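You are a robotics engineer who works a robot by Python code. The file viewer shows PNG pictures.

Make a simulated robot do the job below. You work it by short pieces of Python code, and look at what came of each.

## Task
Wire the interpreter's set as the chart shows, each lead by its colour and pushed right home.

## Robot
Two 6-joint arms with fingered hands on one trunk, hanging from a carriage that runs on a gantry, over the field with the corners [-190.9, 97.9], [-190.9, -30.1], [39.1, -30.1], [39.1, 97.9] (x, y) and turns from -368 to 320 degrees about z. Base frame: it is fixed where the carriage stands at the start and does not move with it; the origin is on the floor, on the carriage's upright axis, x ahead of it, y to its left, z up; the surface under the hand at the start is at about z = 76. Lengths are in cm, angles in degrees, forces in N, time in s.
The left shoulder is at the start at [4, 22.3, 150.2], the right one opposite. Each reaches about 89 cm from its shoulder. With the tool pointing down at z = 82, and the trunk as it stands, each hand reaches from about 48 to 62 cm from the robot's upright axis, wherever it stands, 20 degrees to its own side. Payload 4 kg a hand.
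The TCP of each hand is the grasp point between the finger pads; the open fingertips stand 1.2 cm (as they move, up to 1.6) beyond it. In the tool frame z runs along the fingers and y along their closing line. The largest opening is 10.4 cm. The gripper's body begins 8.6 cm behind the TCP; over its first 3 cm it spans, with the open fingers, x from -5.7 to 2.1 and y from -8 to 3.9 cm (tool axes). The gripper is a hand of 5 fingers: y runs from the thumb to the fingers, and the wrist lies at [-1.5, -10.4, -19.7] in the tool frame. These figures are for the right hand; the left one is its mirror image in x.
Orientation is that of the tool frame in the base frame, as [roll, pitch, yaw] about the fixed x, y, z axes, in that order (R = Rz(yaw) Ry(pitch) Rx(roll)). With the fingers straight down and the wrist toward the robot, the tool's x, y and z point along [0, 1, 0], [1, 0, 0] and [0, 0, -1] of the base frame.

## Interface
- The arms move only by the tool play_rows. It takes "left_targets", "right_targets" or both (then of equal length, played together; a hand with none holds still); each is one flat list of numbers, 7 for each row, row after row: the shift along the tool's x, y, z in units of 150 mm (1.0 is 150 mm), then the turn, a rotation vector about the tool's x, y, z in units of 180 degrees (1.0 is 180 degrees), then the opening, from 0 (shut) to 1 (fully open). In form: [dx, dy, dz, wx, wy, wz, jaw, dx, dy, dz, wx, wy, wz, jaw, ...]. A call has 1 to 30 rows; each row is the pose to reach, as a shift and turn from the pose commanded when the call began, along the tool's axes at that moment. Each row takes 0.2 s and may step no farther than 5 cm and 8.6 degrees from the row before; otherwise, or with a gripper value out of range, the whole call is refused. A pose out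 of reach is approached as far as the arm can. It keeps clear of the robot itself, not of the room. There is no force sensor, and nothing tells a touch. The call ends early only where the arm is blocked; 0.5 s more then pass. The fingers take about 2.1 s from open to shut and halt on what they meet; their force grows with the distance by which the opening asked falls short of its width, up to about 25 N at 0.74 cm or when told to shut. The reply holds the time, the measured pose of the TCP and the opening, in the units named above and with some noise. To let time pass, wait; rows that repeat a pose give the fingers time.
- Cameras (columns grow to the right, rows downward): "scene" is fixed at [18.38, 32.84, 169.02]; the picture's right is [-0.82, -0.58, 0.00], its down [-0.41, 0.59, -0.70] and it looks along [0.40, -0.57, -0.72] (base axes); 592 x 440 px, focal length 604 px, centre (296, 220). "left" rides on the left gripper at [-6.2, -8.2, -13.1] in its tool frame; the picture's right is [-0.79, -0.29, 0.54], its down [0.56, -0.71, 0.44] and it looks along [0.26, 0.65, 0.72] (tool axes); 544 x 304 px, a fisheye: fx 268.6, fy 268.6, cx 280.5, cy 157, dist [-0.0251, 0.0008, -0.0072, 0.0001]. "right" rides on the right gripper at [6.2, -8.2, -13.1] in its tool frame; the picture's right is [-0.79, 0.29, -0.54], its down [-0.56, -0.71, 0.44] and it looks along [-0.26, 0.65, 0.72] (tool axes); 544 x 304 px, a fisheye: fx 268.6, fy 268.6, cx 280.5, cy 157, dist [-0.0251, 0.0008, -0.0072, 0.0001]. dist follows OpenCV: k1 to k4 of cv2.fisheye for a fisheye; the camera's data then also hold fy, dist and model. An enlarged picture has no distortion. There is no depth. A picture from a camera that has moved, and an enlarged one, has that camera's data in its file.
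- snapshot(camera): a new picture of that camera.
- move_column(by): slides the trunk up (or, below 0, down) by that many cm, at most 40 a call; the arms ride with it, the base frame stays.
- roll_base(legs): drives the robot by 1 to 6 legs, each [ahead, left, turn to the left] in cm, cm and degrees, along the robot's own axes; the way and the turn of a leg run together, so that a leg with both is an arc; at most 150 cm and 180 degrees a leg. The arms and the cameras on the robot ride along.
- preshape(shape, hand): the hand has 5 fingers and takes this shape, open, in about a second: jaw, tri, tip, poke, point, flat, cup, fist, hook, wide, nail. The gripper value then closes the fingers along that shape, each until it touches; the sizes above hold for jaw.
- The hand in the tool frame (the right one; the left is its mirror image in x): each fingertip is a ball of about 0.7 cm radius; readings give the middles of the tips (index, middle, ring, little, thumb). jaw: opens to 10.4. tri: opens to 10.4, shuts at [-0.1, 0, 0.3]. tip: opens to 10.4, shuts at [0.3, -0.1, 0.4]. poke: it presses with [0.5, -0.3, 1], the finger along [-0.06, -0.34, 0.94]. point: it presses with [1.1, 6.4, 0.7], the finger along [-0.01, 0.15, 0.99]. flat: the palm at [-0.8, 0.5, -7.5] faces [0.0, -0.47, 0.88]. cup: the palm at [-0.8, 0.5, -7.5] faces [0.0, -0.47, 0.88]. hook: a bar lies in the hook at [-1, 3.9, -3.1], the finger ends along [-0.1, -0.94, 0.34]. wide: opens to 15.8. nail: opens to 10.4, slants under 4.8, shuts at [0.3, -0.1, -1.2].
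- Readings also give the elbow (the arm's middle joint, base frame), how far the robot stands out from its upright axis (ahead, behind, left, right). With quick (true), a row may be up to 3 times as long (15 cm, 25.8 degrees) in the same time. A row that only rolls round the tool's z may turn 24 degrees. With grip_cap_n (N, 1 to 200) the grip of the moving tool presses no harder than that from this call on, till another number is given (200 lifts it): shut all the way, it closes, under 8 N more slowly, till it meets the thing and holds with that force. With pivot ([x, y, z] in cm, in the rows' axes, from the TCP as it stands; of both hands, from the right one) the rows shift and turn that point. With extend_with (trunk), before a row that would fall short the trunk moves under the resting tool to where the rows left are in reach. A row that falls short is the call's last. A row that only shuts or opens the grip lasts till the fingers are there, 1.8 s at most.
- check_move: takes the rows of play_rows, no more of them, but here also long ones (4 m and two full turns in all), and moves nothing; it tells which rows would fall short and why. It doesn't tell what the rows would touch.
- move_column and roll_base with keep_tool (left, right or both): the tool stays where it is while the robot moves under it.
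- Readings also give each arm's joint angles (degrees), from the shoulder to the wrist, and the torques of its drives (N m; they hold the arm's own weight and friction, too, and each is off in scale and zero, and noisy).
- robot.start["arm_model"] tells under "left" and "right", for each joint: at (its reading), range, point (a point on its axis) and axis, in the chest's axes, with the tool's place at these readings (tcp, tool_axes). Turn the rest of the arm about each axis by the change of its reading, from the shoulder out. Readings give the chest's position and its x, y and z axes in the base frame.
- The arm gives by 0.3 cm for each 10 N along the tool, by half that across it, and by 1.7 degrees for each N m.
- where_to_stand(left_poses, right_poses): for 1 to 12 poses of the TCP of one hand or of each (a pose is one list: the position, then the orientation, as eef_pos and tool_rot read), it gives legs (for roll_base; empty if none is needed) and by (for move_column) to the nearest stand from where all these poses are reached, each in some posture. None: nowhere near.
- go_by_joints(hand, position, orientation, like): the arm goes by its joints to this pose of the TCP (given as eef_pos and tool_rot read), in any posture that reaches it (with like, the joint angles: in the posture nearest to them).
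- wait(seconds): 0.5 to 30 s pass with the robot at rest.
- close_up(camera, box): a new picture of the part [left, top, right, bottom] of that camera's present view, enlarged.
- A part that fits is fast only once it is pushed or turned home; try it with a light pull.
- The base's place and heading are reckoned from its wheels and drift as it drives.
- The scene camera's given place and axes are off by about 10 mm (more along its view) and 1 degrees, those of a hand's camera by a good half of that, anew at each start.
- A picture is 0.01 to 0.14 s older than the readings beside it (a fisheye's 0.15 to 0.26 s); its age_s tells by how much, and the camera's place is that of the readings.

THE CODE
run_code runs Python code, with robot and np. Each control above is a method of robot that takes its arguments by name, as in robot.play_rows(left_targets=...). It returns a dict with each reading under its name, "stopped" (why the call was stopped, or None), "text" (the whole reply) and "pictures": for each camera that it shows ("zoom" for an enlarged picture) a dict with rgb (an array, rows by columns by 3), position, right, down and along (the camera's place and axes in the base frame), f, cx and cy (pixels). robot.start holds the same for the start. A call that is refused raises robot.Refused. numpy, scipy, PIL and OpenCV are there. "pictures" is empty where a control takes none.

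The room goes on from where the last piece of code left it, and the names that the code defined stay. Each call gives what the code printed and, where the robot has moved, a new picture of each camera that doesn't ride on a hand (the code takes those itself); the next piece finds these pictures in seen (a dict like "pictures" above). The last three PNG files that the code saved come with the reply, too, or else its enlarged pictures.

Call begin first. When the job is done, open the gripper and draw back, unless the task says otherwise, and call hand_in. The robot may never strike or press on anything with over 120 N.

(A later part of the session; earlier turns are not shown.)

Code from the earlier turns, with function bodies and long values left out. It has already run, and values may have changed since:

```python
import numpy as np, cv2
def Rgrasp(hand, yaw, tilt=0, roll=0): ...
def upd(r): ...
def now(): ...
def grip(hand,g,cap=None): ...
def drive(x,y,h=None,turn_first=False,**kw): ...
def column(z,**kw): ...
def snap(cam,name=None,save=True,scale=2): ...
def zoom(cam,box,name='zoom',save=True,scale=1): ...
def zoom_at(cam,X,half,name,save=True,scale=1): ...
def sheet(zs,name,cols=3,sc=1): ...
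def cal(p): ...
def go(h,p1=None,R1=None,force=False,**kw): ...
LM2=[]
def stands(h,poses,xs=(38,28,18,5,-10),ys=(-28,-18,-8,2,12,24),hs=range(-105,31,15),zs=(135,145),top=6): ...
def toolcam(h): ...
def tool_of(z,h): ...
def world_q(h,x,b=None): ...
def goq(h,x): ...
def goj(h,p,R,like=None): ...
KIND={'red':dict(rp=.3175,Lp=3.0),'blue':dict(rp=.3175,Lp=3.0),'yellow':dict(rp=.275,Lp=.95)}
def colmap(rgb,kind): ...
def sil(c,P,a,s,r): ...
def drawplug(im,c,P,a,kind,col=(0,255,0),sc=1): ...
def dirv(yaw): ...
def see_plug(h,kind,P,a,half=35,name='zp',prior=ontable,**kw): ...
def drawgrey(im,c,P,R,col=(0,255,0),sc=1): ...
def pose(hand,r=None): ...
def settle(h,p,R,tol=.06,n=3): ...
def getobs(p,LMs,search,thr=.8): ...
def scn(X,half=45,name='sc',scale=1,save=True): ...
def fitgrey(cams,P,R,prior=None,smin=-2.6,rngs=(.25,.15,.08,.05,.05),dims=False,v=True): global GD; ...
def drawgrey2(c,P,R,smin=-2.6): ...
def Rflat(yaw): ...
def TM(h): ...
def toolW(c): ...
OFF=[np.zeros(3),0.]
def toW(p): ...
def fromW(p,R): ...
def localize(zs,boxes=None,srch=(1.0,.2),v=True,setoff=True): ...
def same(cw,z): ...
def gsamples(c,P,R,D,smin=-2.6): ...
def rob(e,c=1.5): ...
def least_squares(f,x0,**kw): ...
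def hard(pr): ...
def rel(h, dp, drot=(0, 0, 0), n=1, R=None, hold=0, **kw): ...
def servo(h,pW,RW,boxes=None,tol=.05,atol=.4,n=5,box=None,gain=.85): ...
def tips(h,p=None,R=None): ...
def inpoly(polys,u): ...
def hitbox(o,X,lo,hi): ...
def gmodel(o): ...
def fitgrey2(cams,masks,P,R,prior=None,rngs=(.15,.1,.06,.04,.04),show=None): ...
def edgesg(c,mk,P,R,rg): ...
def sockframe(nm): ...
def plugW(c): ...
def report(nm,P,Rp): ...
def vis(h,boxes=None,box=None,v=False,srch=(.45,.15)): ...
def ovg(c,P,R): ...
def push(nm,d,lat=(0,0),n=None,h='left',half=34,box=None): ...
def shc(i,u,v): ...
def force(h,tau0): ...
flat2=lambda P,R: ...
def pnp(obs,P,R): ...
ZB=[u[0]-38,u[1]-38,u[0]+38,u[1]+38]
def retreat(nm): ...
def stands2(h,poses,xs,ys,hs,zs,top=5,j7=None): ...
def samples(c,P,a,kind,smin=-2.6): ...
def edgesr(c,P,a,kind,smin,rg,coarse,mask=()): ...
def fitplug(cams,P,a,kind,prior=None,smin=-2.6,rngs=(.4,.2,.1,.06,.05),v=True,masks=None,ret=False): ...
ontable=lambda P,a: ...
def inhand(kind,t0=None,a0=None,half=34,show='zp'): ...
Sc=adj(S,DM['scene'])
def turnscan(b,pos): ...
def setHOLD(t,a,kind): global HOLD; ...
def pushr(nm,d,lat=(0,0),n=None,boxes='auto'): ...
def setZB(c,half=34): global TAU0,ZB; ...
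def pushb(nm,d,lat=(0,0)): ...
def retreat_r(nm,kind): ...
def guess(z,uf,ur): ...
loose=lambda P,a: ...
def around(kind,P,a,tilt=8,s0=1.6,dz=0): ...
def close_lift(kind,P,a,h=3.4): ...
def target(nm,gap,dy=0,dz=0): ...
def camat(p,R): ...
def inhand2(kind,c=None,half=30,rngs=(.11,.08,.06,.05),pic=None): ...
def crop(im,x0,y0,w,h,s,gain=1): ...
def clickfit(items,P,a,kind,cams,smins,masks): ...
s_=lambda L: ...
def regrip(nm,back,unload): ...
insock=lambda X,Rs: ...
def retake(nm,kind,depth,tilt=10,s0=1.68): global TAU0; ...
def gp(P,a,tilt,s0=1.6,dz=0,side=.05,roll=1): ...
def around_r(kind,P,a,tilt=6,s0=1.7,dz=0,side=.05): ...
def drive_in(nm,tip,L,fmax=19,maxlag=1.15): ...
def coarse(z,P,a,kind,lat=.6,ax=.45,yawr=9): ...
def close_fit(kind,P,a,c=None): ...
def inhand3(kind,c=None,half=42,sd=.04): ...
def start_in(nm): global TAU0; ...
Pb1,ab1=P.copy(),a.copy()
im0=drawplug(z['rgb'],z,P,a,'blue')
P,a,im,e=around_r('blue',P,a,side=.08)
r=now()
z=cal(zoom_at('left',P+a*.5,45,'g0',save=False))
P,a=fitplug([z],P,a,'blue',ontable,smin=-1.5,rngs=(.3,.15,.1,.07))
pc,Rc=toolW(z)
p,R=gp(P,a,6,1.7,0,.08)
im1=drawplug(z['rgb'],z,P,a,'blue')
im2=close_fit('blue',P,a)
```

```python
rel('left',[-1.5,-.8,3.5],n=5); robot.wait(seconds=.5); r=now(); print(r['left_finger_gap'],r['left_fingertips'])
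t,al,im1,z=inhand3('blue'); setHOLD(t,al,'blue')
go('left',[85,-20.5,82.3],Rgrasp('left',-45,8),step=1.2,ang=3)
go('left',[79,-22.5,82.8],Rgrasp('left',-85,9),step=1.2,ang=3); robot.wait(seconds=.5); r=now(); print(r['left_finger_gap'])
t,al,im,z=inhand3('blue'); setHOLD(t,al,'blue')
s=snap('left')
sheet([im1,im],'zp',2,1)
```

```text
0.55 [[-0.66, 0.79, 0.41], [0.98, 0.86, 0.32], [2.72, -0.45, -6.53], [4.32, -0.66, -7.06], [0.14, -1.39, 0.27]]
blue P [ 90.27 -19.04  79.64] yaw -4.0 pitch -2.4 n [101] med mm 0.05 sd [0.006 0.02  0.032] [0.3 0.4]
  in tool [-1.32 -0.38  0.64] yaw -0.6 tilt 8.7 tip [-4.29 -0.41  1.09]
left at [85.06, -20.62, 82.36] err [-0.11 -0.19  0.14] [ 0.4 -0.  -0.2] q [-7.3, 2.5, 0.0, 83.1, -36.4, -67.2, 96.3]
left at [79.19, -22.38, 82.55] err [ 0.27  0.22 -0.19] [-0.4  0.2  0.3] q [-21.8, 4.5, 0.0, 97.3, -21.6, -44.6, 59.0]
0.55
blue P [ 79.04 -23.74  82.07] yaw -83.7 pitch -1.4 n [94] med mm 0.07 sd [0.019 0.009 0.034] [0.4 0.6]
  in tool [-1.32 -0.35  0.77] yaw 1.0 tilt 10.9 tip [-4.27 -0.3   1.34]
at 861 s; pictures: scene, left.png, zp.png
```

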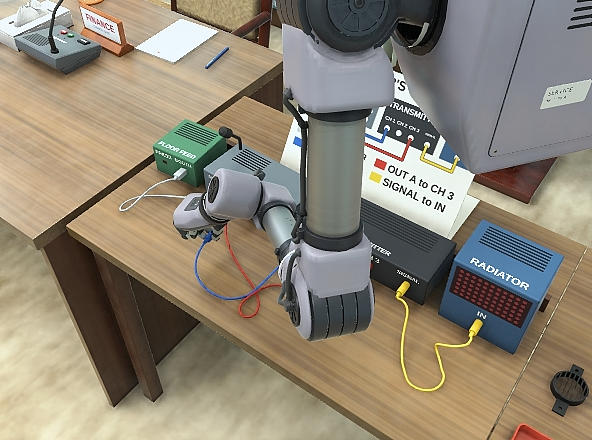

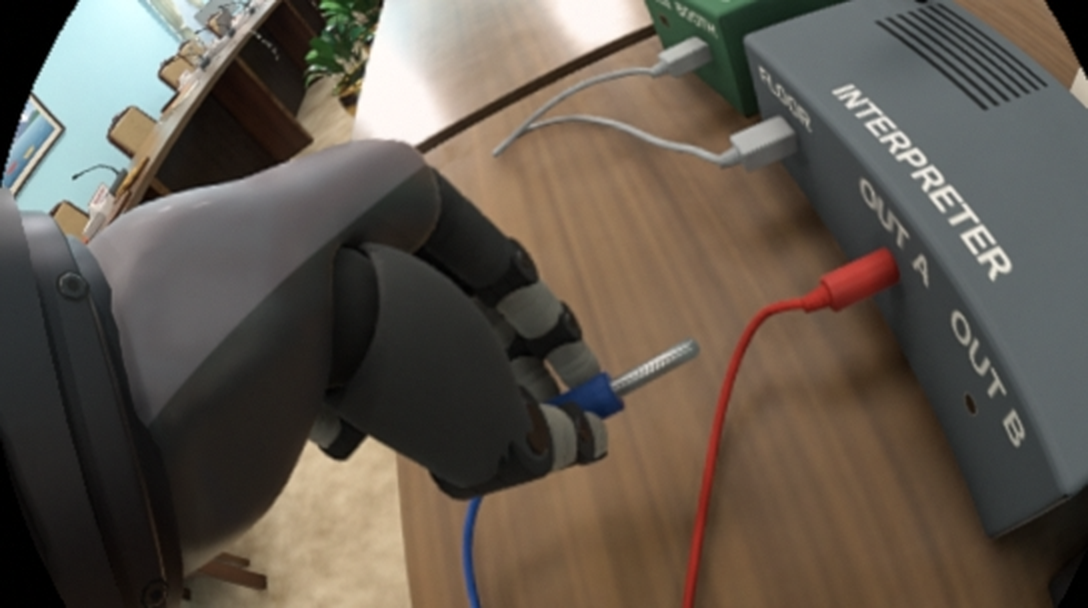

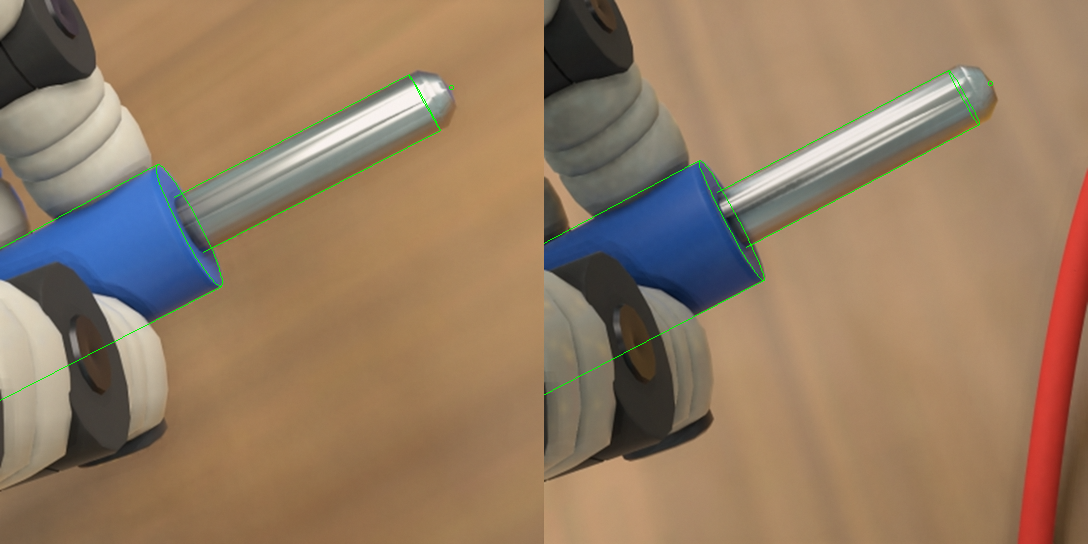

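```python
go('left',[75,-23.5,82.8],Rgrasp('left',-90,10),step=1.2,ang=3)
drive(20,-22,-53,keep_tool='left'); r=now(); print(r['left_eef_pos'],r['left_finger_gap'],r['left_joint angles'])
c=vis('left',v=True,srch=(1.,.15))
t,al,im,z=inhand3('blue',c); setHOLD(t,al,'blue')
pt,Rt=target('outB',2.5); go('left',*fromW(pt+[0,0,.5],Rt),step=1.2,ang=4); robot.wait(seconds=.5)
c=vis('left',v=True,srch=(1.,.15))
t,al,im,z=inhand3('blue',c); setHOLD(t,al,'blue')
Pp,Rp=plugW(c); report('outB',Pp,Rp[:,0])
zs=scn(Pp,30,'sc',save=False); zs2=same(Sc,zs)
im2=drawplug(zs['rgb'],zs2,Pp,Rp[:,0],'blue')
print(now()['left_finger_gap'])
s=snap('left')
sheet([im,im2],'zp',2,1)
```

```text
left at [74.87, -23.56, 82.9] err [-0.09 -0.11  0.09] [ 0.3 -0.2  0. ] q [-26.8, -0.2, 0.0, 101.5, -22.6, -41.1, 52.3]
base (20.21, -22.48, -53.2, 143.0)
[74.77, -23.71, 82.78] 0.44 [-22.1, 16.7, 0.0, 93.8, -18.1, -46.4, 75.9]
loc n [16, 11] med px 0.08 tool W [ 74.84 -23.58  82.82] W-base [-0.13  0.03  0.03] [ 0.1  -0.03 -0.07]
blue P [ 74.39 -24.99  82.24] yaw -91.2 pitch -0.8 n [94] med mm 0.048 sd [0.02  0.007 0.034] [0.3 0.5]
  in tool [-1.29 -0.44  0.81] yaw -1.0 tilt 10.6 tip [-4.24 -0.49  1.36]
left at [74.72, -27.41, 80.92] err [-0.08 -0.07 -0.12] [ 0.1  0.  -0.1] q [-16.4, 12.1, 0.0, 87.4, -20.4, -43.9, 73.0]
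loc n [7, 8] med px 0.04 tool W [ 74.77 -27.39  80.98] W-base [-0.    0.1   0.09] [-0.01  0.06 -0.12]
blue P [ 74.33 -28.79  80.32] yaw -92.7 pitch -0.4 n [94] med mm 0.062 sd [0.019 0.007 0.033] [0.3 0.6]
  in tool [-1.26 -0.39  0.9 ] yaw -1.1 tilt 10.9 tip [-4.21 -0.45  1.47]
outB tip in/left/up [-2.5   0.07  0.32] yaw -0.3 pitch -0.4 
0.44
at 872 s; pictures: scene, left.png, zp.png
```

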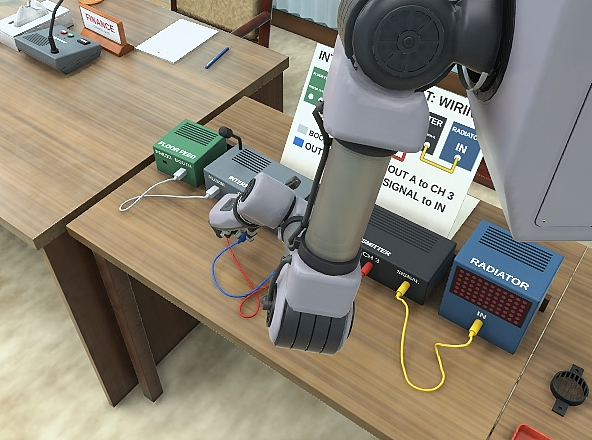

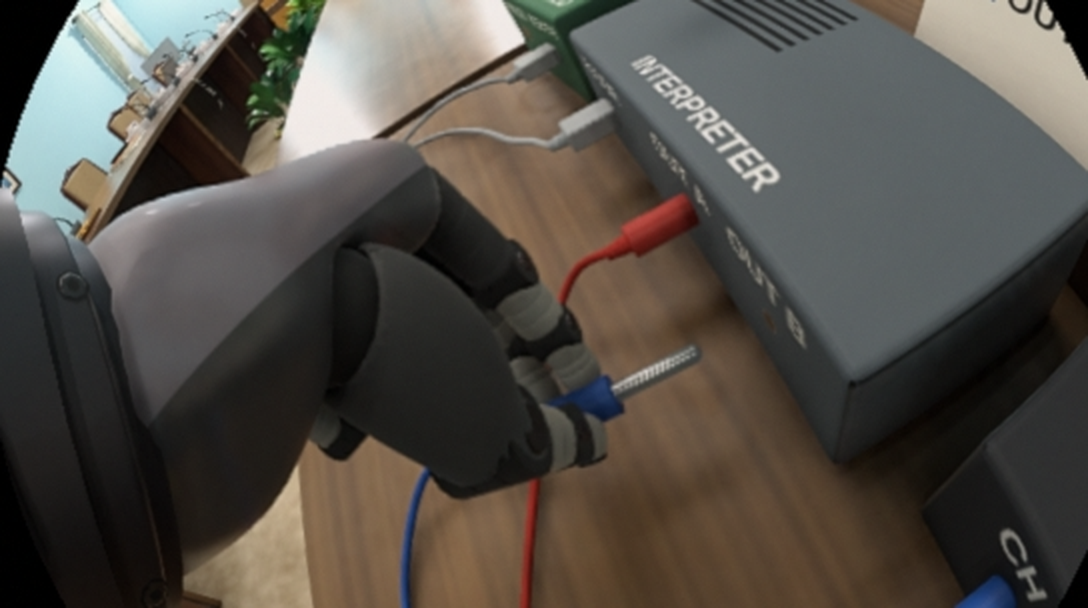

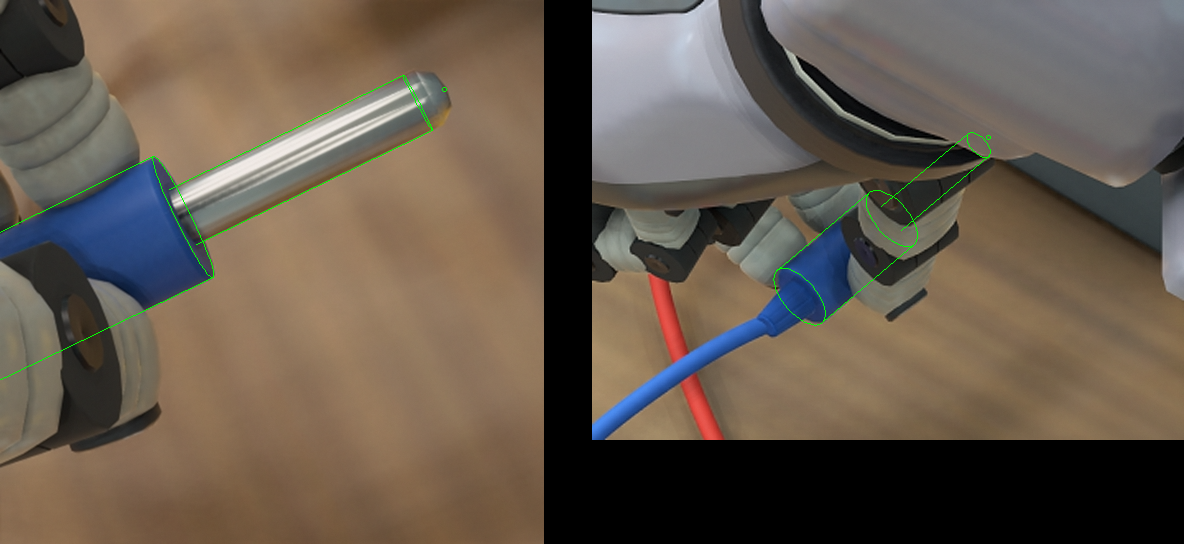

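```python
tip=start_in('outB')
```

```text
left at [74.79, -28.32, 80.8] err [0.02 0.05 0.22] [-0.1 -0.2  0.1] q [-15.1, 10.7, 0.0, 86.0, -22.2, -43.6, 73.8]
servo 3 err [0.01 0.04 0.03] [0.1 0.1 0.1]
outB tip in/left/up [-0.39  0.01  0.02] yaw 0.1 pitch -0.1 
outB cmd 0.27 tip in/left/up [-0.2 -0.  -0. ] ang [ 0.1 -0.2] F [ 0.8 -1.9 -1.8] gap 0.43
outB cmd 0.35 tip in/left/up [ 0.13  0.04 -0.02] ang [ 0.1 -0.1] F [ 0.9 -0.2 -1.1] gap 0.43
outB cmd 0.4 tip in/left/up [ 0.55  0.04 -0.12] ang [ 0.1 -0.1] F [ 0.2 -0.4 -0.5] gap 0.43
at 880 s; pictures: scene, zp.png
```

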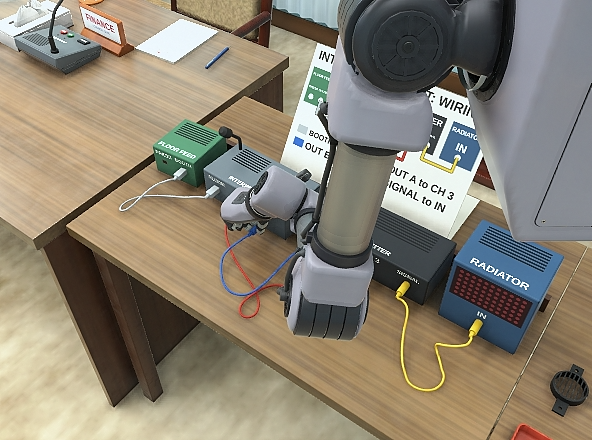

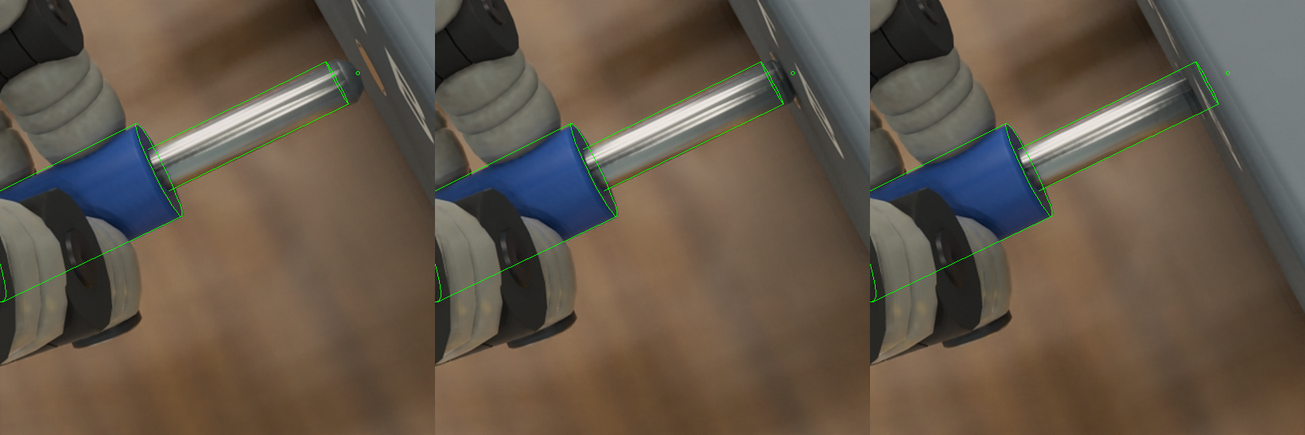

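```python
ims=[]
for k in range(3):
    im,tip=pushr('outB',.5,np.clip(-tip[1:]*.4,-.05,.05)); ims.append(im)
s=snap('left')
sheet(ims,'zp',3,.8)
```

```text
outB cmd 0.5 tip in/left/up [1.02 0.17 0.01] ang [ 0.1 -0.3] F [ 1.6 -3.6 -1.7] gap 0.42
outB cmd 0.5 tip in/left/up [ 1.41  0.12 -0.03] ang [ 0.1 -0.2] F [ 1.8 -5.1 -3. ] gap 0.42
outB cmd 0.5 tip in/left/up [1.79 0.07 0.01] ang [ 0.2 -0.4] F [ 1.3 -6.2 -3. ] gap 0.42
at 885 s; pictures: scene, left.png, zp.png
```

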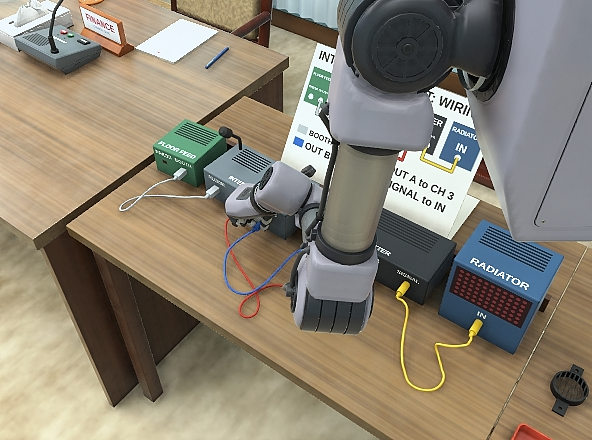

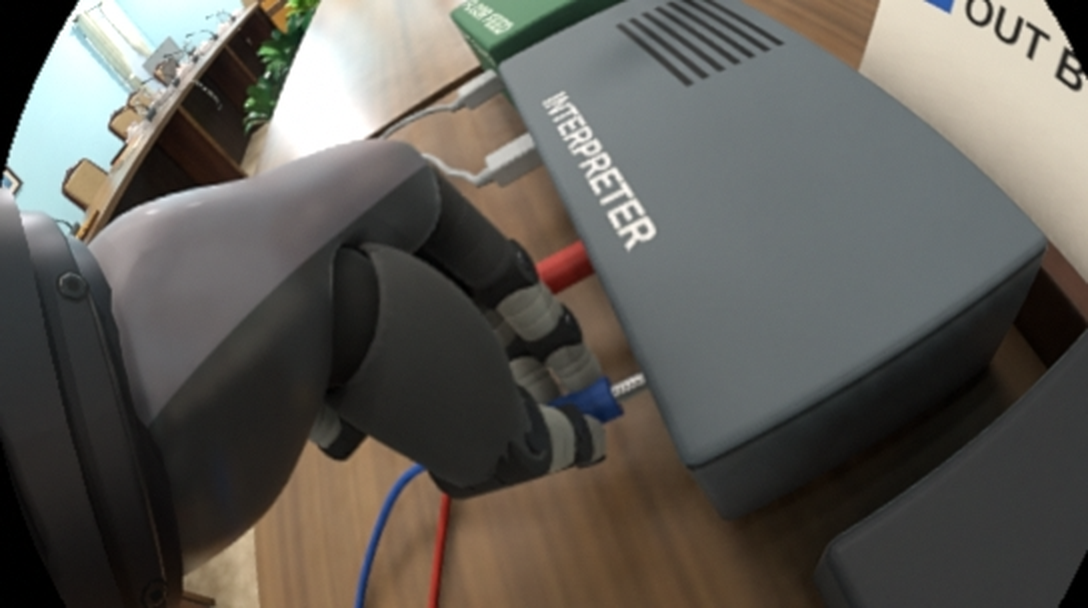

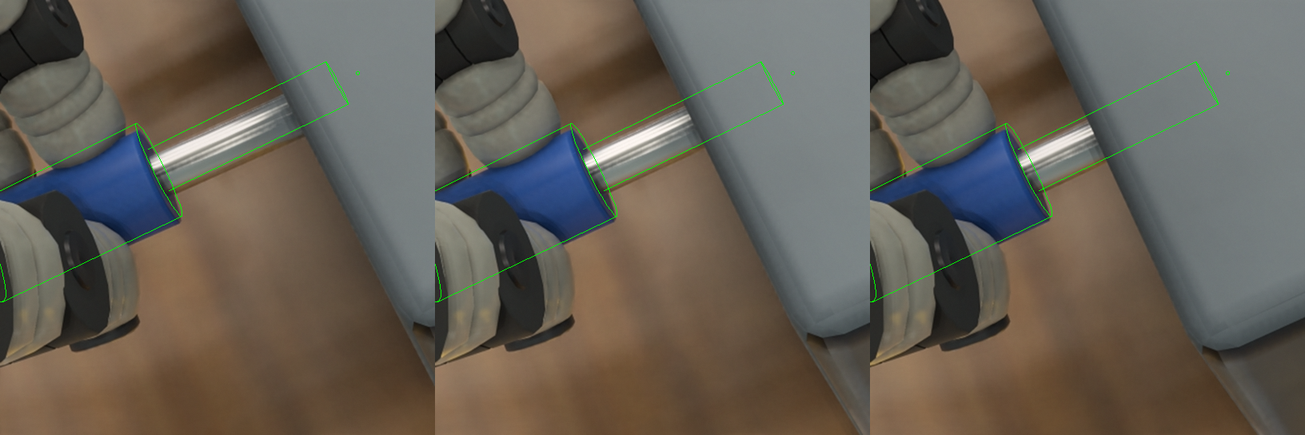

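```python
im,tip=pushr('outB',-.2)
grip('left',.21); robot.wait(seconds=.5)
c=vis('left'); X,Rs=sockframe('outB')
zz=same(c,zoom('left',ZB,'g4',save=False))
P0=X-Rs[:,0]*(3-tip[0])
P,a=fitplug([zz],P0,Rs[:,0],'blue',lambda P,a:np.r_[(Rs.T@(P-X))[1:]/.05,(Rs.T@a)[1:]/.02],rngs=(.2,.1,.06),smin=-.8)
depth=3+(P-X)@Rs[:,0]; print('depth',depth)
im0=drawplug(zz['rgb'],zz,P,a,'blue')
retake('outB','blue',depth)
im1,tip=pushr('outB',0.05)
sheet([im0,im1],'zp',2,1)
```

```text
outB cmd -0.2 tip in/left/up [1.77 0.06 0.02] ang [ 0.2 -0.2] F [-0.5 -4.5 -1.8] gap 0.42
blue P [ 74.07 -33.02  79.89] yaw -91.8 pitch -0.6 n [63] med mm 0.05 sd [0.02  0.006 0.035] [0.3 0.4]
depth 1.7430510304459854
servo 2 err [-0.04  0.   -0.03] [-0.1 -0.   0.1]
0.61 [[-0.59, 1.02, 0.47], [1.04, 1.01, 0.42]] [0.08, -1.15, 0.25]
outB cmd 0.05 tip in/left/up [ 1.78 -0.02 -0.06] ang [ 0.2 -0. ] F [ 0.6 -3.2 -1.4] gap 0.61
at 894 s; pictures: scene, zp.png
```

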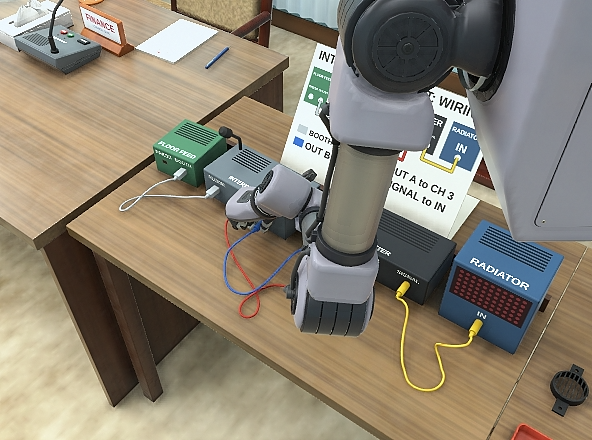

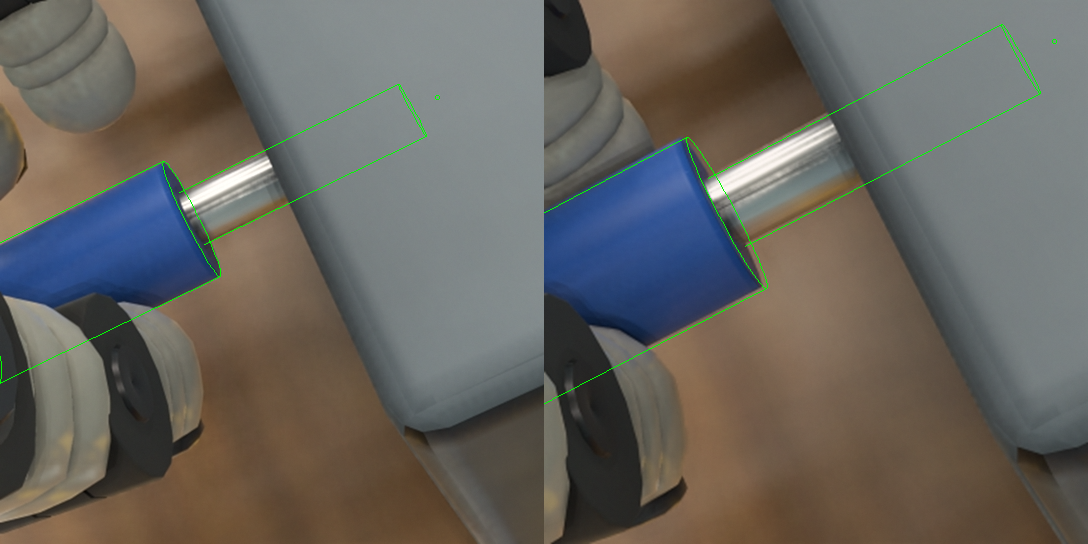

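```python
ims,tip,lag=drive_in('outB',tip,3.0)
sheet(ims[-6:],'zp',3,.8)
```

```text
outB cmd 0.5 tip in/left/up [ 1.89  0.07 -0.04] ang [ 0.2 -0.2] F [ 3.  -8.9 -3.5] gap 0.61
outB cmd 0.5 tip in/left/up [ 2.11 -0.14  0.08] ang [-0.2 -0.2] F [  3.7 -12.   -3.7] gap 0.63
outB cmd 0.25 tip in/left/up [ 2.44 -0.07 -0.05] ang [-0.3 -0.4] F [  3.6 -11.4  -4.8] gap 0.63
outB cmd 0.25 tip in/left/up [ 2.5   0.03 -0.08] ang [-0.7 -0.4] F [  4.6 -13.7  -5.5] gap 0.61
outB cmd 0.25 tip in/left/up [ 2.81 -0.14  0.03] ang [-0.3 -0.3] F [  5.3 -14.1  -5.7] gap 0.64
outB cmd 0.25 tip in/left/up [ 3.02 -0.1   0.03] ang [-0.3 -0.3] F [  6.9 -14.7  -7.2] gap 0.64
outB cmd 0.25 tip in/left/up [ 3.18 -0.09 -0.02] ang [-0.3 -0.4] F [  8.8 -18.1  -9.4] gap 0.65
lag 0.85
at 902 s; pictures: scene, zp.png
```

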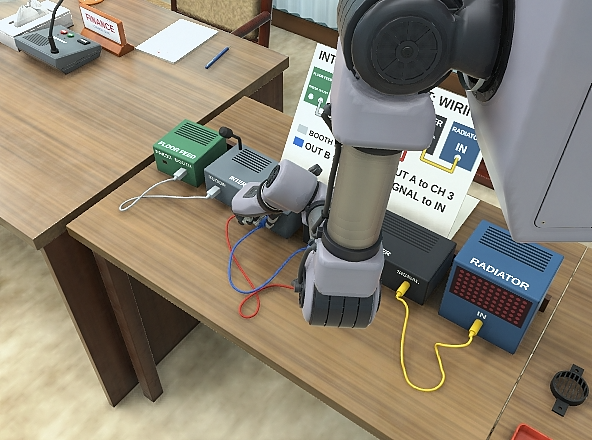

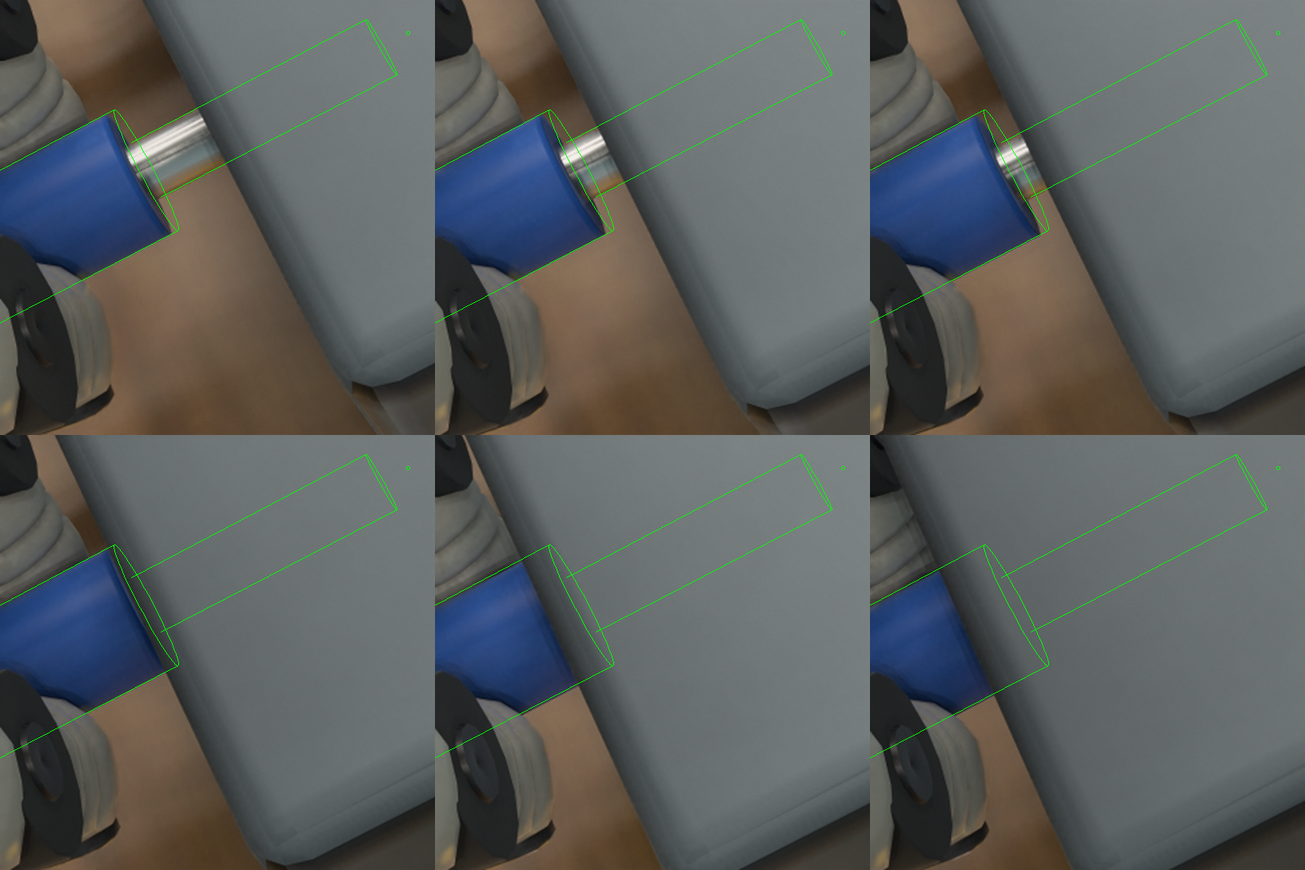

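```python
ims=[]
for d in (.15,-1.35,1.25,-.7):
    im,tip=pushr('outB',d); ims.append(im)
grip('left',.22)
im=retreat_r('outB','blue')
s=snap('left')
sheet([im],'zp',1,1)
```

```text
outB cmd 0.15 tip in/left/up [ 3.23 -0.21  0.06] ang [-0.8 -0.3] F [  9.5 -17.9  -8.9] gap 0.58
outB cmd -1.35 tip in/left/up [2.95 0.02 0.05] ang [-1.2  0.4] F [1.8 4.8 2.8] gap 0.59
outB cmd 1.25 tip in/left/up [ 3.23  0.03 -0.04] ang [-0.4 -0.4] F [  8.  -15.7  -7.3] gap 0.58
outB cmd -0.7 tip in/left/up [ 3.13 -0.02  0.09] ang [-0.5  0.1] F [ 4.3 -5.4 -1.8] gap 0.58
loc n [15, 10] med px 0.34 tool W [ 74.54 -25.92  85.96] W-base [0.28 0.33 0.15] [-0.07  0.36 -0.86]
blue P [ 73.95 -34.34  79.98] yaw -92.4 pitch -0.7 n [103] med mm 0.039 sd [0.007 0.005 0.016] [0.2 0.4]
gap to face -0.068
at 915 s; pictures: scene, left.png, zp.png
```

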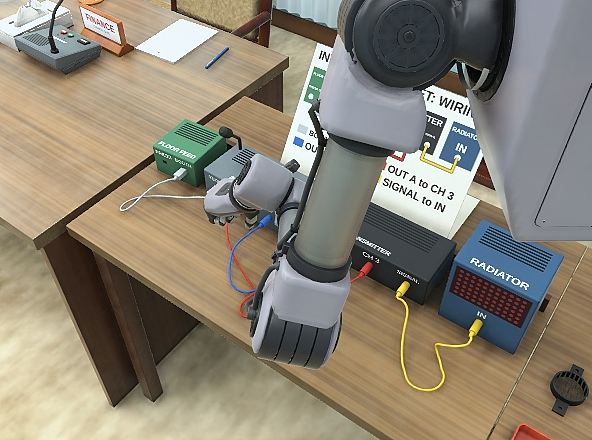

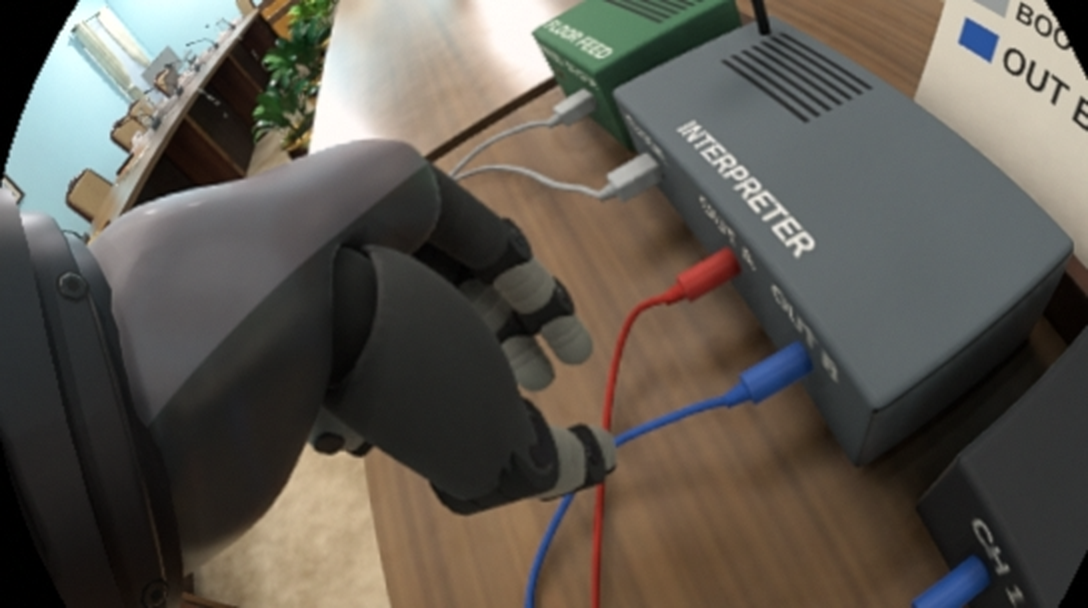

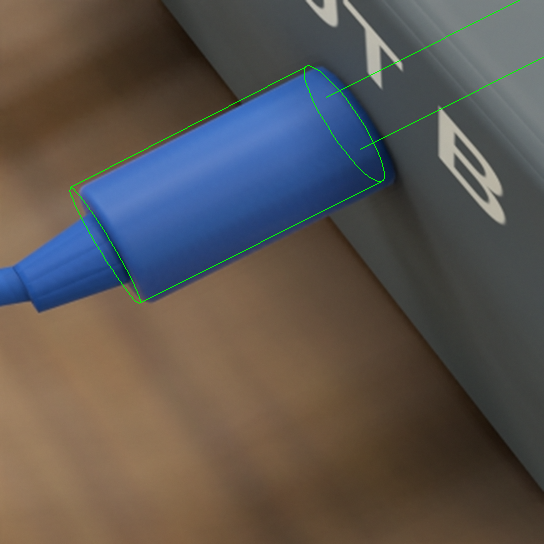

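```python
print(set(L['box'] for L in LM2))
res={}
for bx in sorted(set(L['box'] for L in LM2)):
    try:
        c=vis('left',[bx],v=True,srch=(1.,.15)); res[bx]=c; print(bx, c['position'].round(2))
    except Exception as ex: print(bx,ex)
```

```text
{'rad', 'int', 'feed', 'tx'}
loc n [10] med px 0.08 tool W [ 74.34 -26.25  85.85] W-base [0.08 0.01 0.03] [ 0.08  0.01 -0.1 ]
feed [ 65.25 -29.3   99.97]
loc n [10, 4] med px 0.04 tool W [ 74.7  -25.92  85.82] W-base [0.43 0.33 0.  ] [ 0.02  0.01 -1.29]
int [ 65.55 -28.78  99.94]
rad no landmarks in view
tx no landmarks in view
at 915 s; pictures: 2961_zoom.png, 2963_zoom.png, 2964_zoom.png
```

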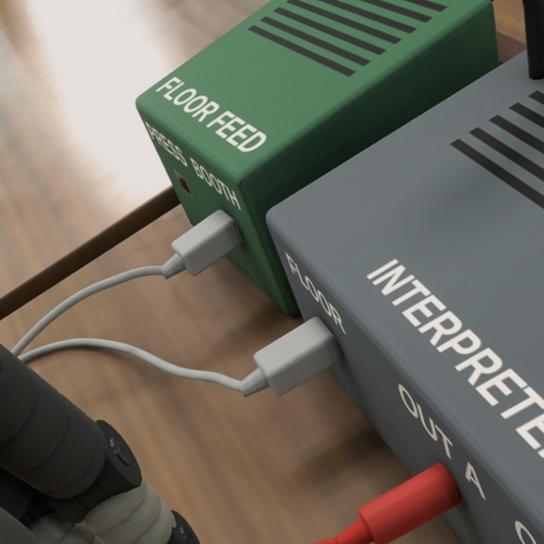

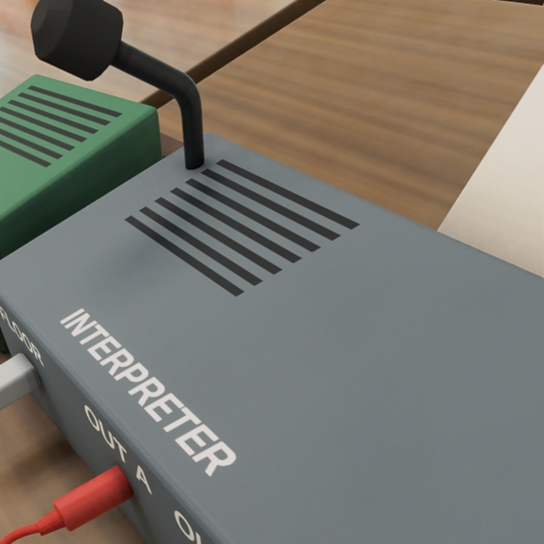

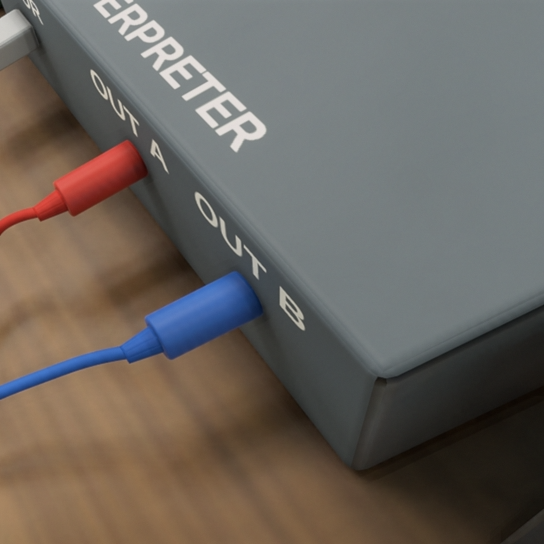

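```python
def gapof(nm,kind,c,half=30):
    X,Rs=sockframe(nm)
    zz=same(c,zoom_at('left',fromW(X-Rs[:,0],Rs)[0],half,'g3',save=False))
    P,a=fitplug([zz],X,Rs[:,0],kind,lambda P,a:np.r_[(Rs.T@(P-X))[1:]/.02,(Rs.T@a)[1:]/.01],rngs=(.2,.1,.06))
    print(nm,'gap to face',(-(P-X)@Rs[:,0]).round(3)); return drawplug(zz['rgb'],zz,X,Rs[:,0],kind)
print(list(KIND))
c=vis('left',['int'],v=True,srch=(1.,.15))
ims=[gapof('outB','blue',c),gapof('outA','red',c,25),gapof('floor','grey',c,22)]
sheet(ims,'zp',3,.9)
```

```text
['red', 'blue', 'yellow']
loc n [10, 5] med px 0.04 tool W [ 74.71 -25.92  85.82] W-base [ 0.44  0.33 -0.  ] [ 0.01 -0.   -1.3 ]
blue P [ 74.03 -34.3   79.97] yaw -93.2 pitch 0.1 n [103] med mm 0.015 sd [0.007 0.005 0.016] [0.2 0.4]
outB gap to face -0.023
red P [ 80.04 -34.56  79.94] yaw -92.5 pitch 0.7 n [103] med mm 0.058 sd [0.011 0.005 0.015] [0.3 0.3]
outA gap to face -0.03
Traceback (most recent call last):
  File "code156", line 4, in gapof
    P,a=fitplug([zz],X,Rs[:,0],kind,lambda P,a:np.r_[(Rs.T@(P-X))[1:]/.02,(Rs.T@a)[1:]/.01],rngs=(.2,.1,.06))
        ~~~~~~~^^^^^^^^^^^^^^^^^^^^^^^^^^^^^^^^^^^^^^^^^^^^^^^^^^^^^^^^^^^^^^^^^^^^^^^^^^^^^^^^^^^^^^^^^^^^^^
  File "code76", line 46, in fitplug
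    E=[edgesr(c,P,a,kind,s_,rg,rg>.12,mk) for c,s_,mk in zip(cams,sm,masks)]
       ~~~~~~^^^^^^^^^^^^^^^^^^^^^^^^^^^^
  File "code76", line 22, in edgesr
    for j,(X,n,t) in enumerate(samples(c,P,a,kind,smin)):
                               ~~~~~~~^^^^^^^^^^^^^^^^^
  File "code76", line 3, in samples
    K=KIND[kind]; out=[]
      ~~~~^^^^^^
KeyError: 'grey'
at 915 s; pictures: 2971_zoom.png, 2973_zoom.png, 2975_zoom.png
```

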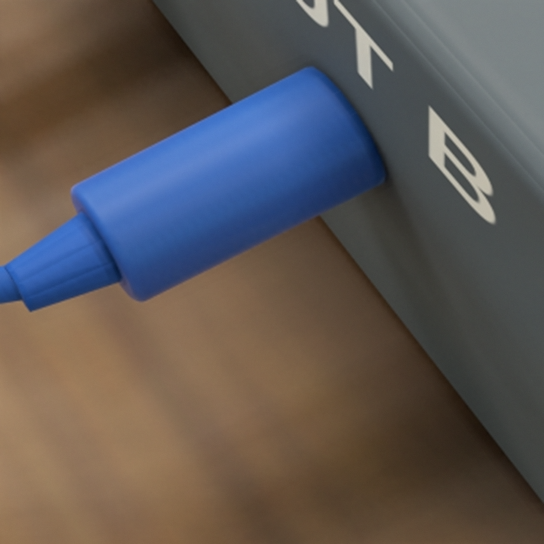

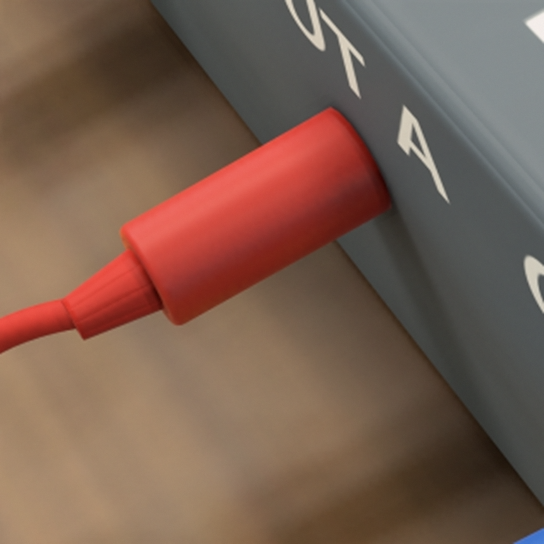

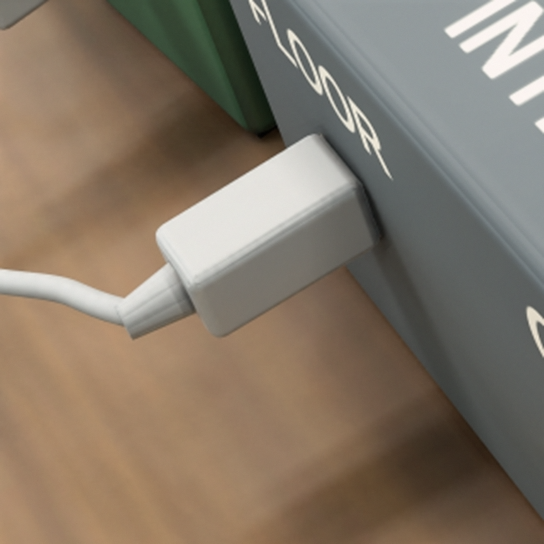

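```python
OFF[0]=np.zeros(3);OFF[1]=0.
rel('left',[0,4,12],n=4)
column(156)
grip('left',1.); 
drive(0,-5,-45)
r=now(); print(r['left_eef_pos'],r['right_eef_pos'],r['left_finger_gap'])
a1=zoom('scene',[270,40,510,230],'f1',save=True)
a2=zoom('scene',[110,115,330,320],'f2',save=True)
a3=zoom('scene',[290,190,570,400],'f3',save=True)
```

```text
base (20.21, -22.48, -53.2, 155.65)
base (-0.42, -4.88, -45.0, 155.58)
[53.88, 2.77, 110.7] [6.37, -75.98, 138.78] 9.84
at 927 s; pictures: scene, f1.png, f2.png, f3.png
```

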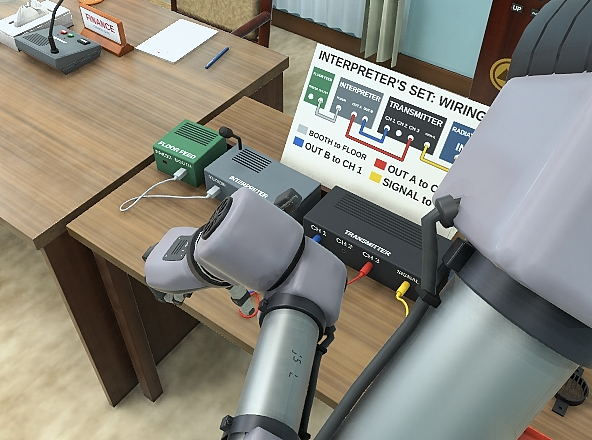

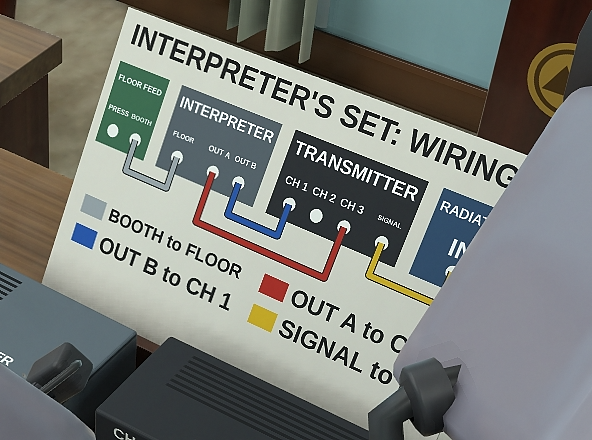

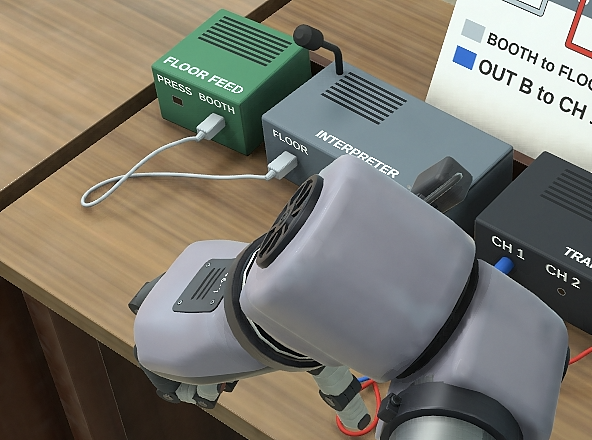

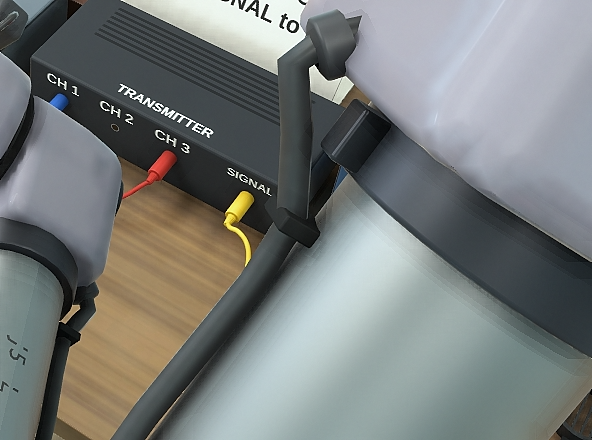

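```python
r=drive(-32,-10,-45); print(r['stopped'])
robot.wait(seconds=2)
r=now(); print(r['left_eef_pos'],r['right_eef_pos'],r['left_finger_gap'])
a2=zoom('scene',[110,115,330,320],'f2',save=True)
a3=zoom('scene',[290,190,570,400],'f3',save=True)
```

```text
base (-31.7, -9.68, -44.9, 155.65)
None
[21.97, -2.65, 110.82] [-25.65, -81.5, 138.8] 9.84
at 932 s; pictures: scene, f2.png, f3.png
```

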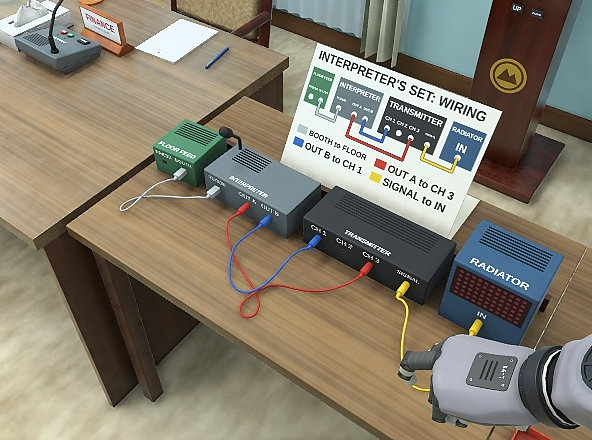

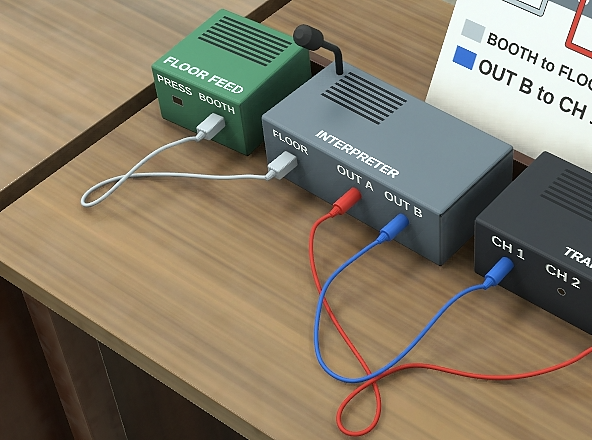

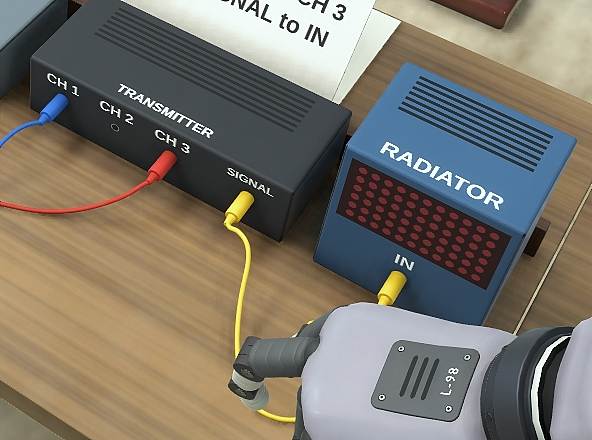

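```python
grip('right',1.)
ims=[]
for nm in ['booth','floor','outA','outB','ch1','ch3','signal','in']:
    X,Rs=sockframe(nm); ims.append(scn(X-Rs[:,0]*.8,24,'sc',save=False)['rgb'])
sheet(ims,'zp',4,.6)
```

```text
at 938 s; pictures: scene, zp.png
```

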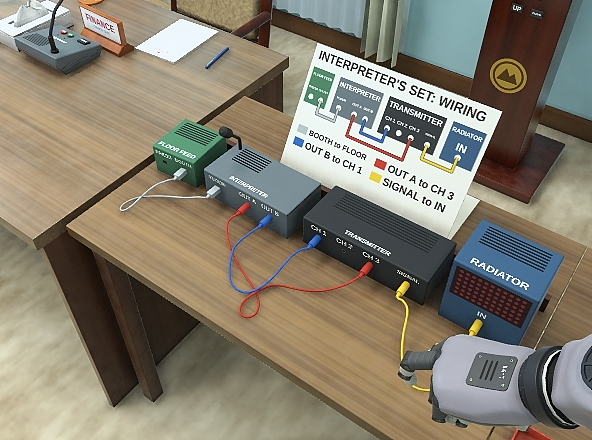

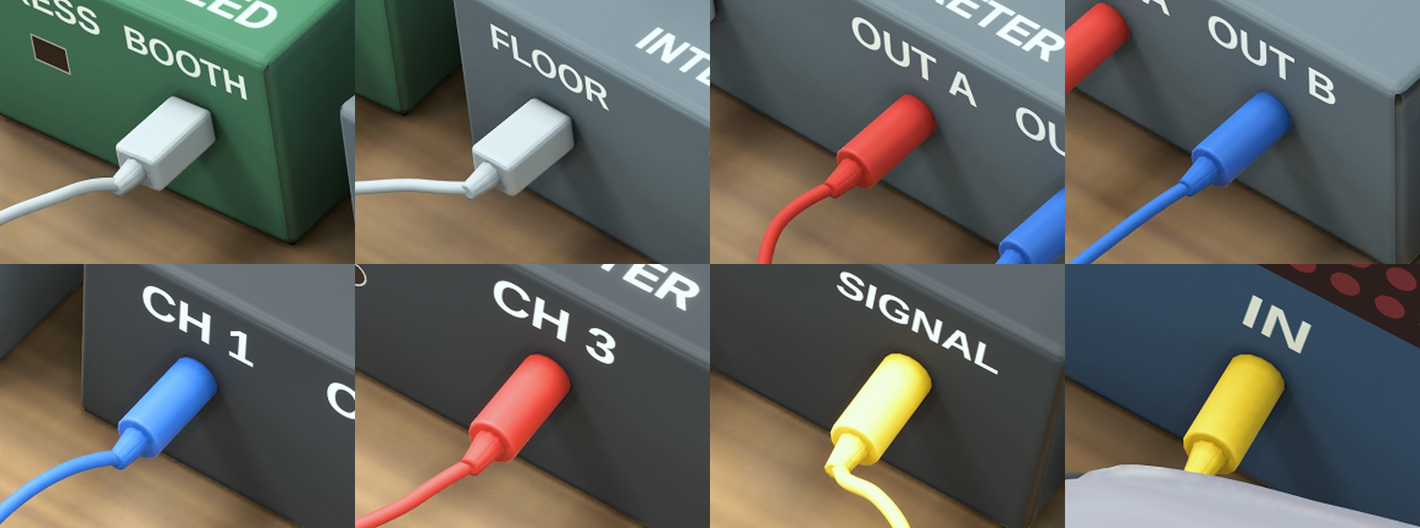

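Request:
hand_in()

```text
Handed in.
```

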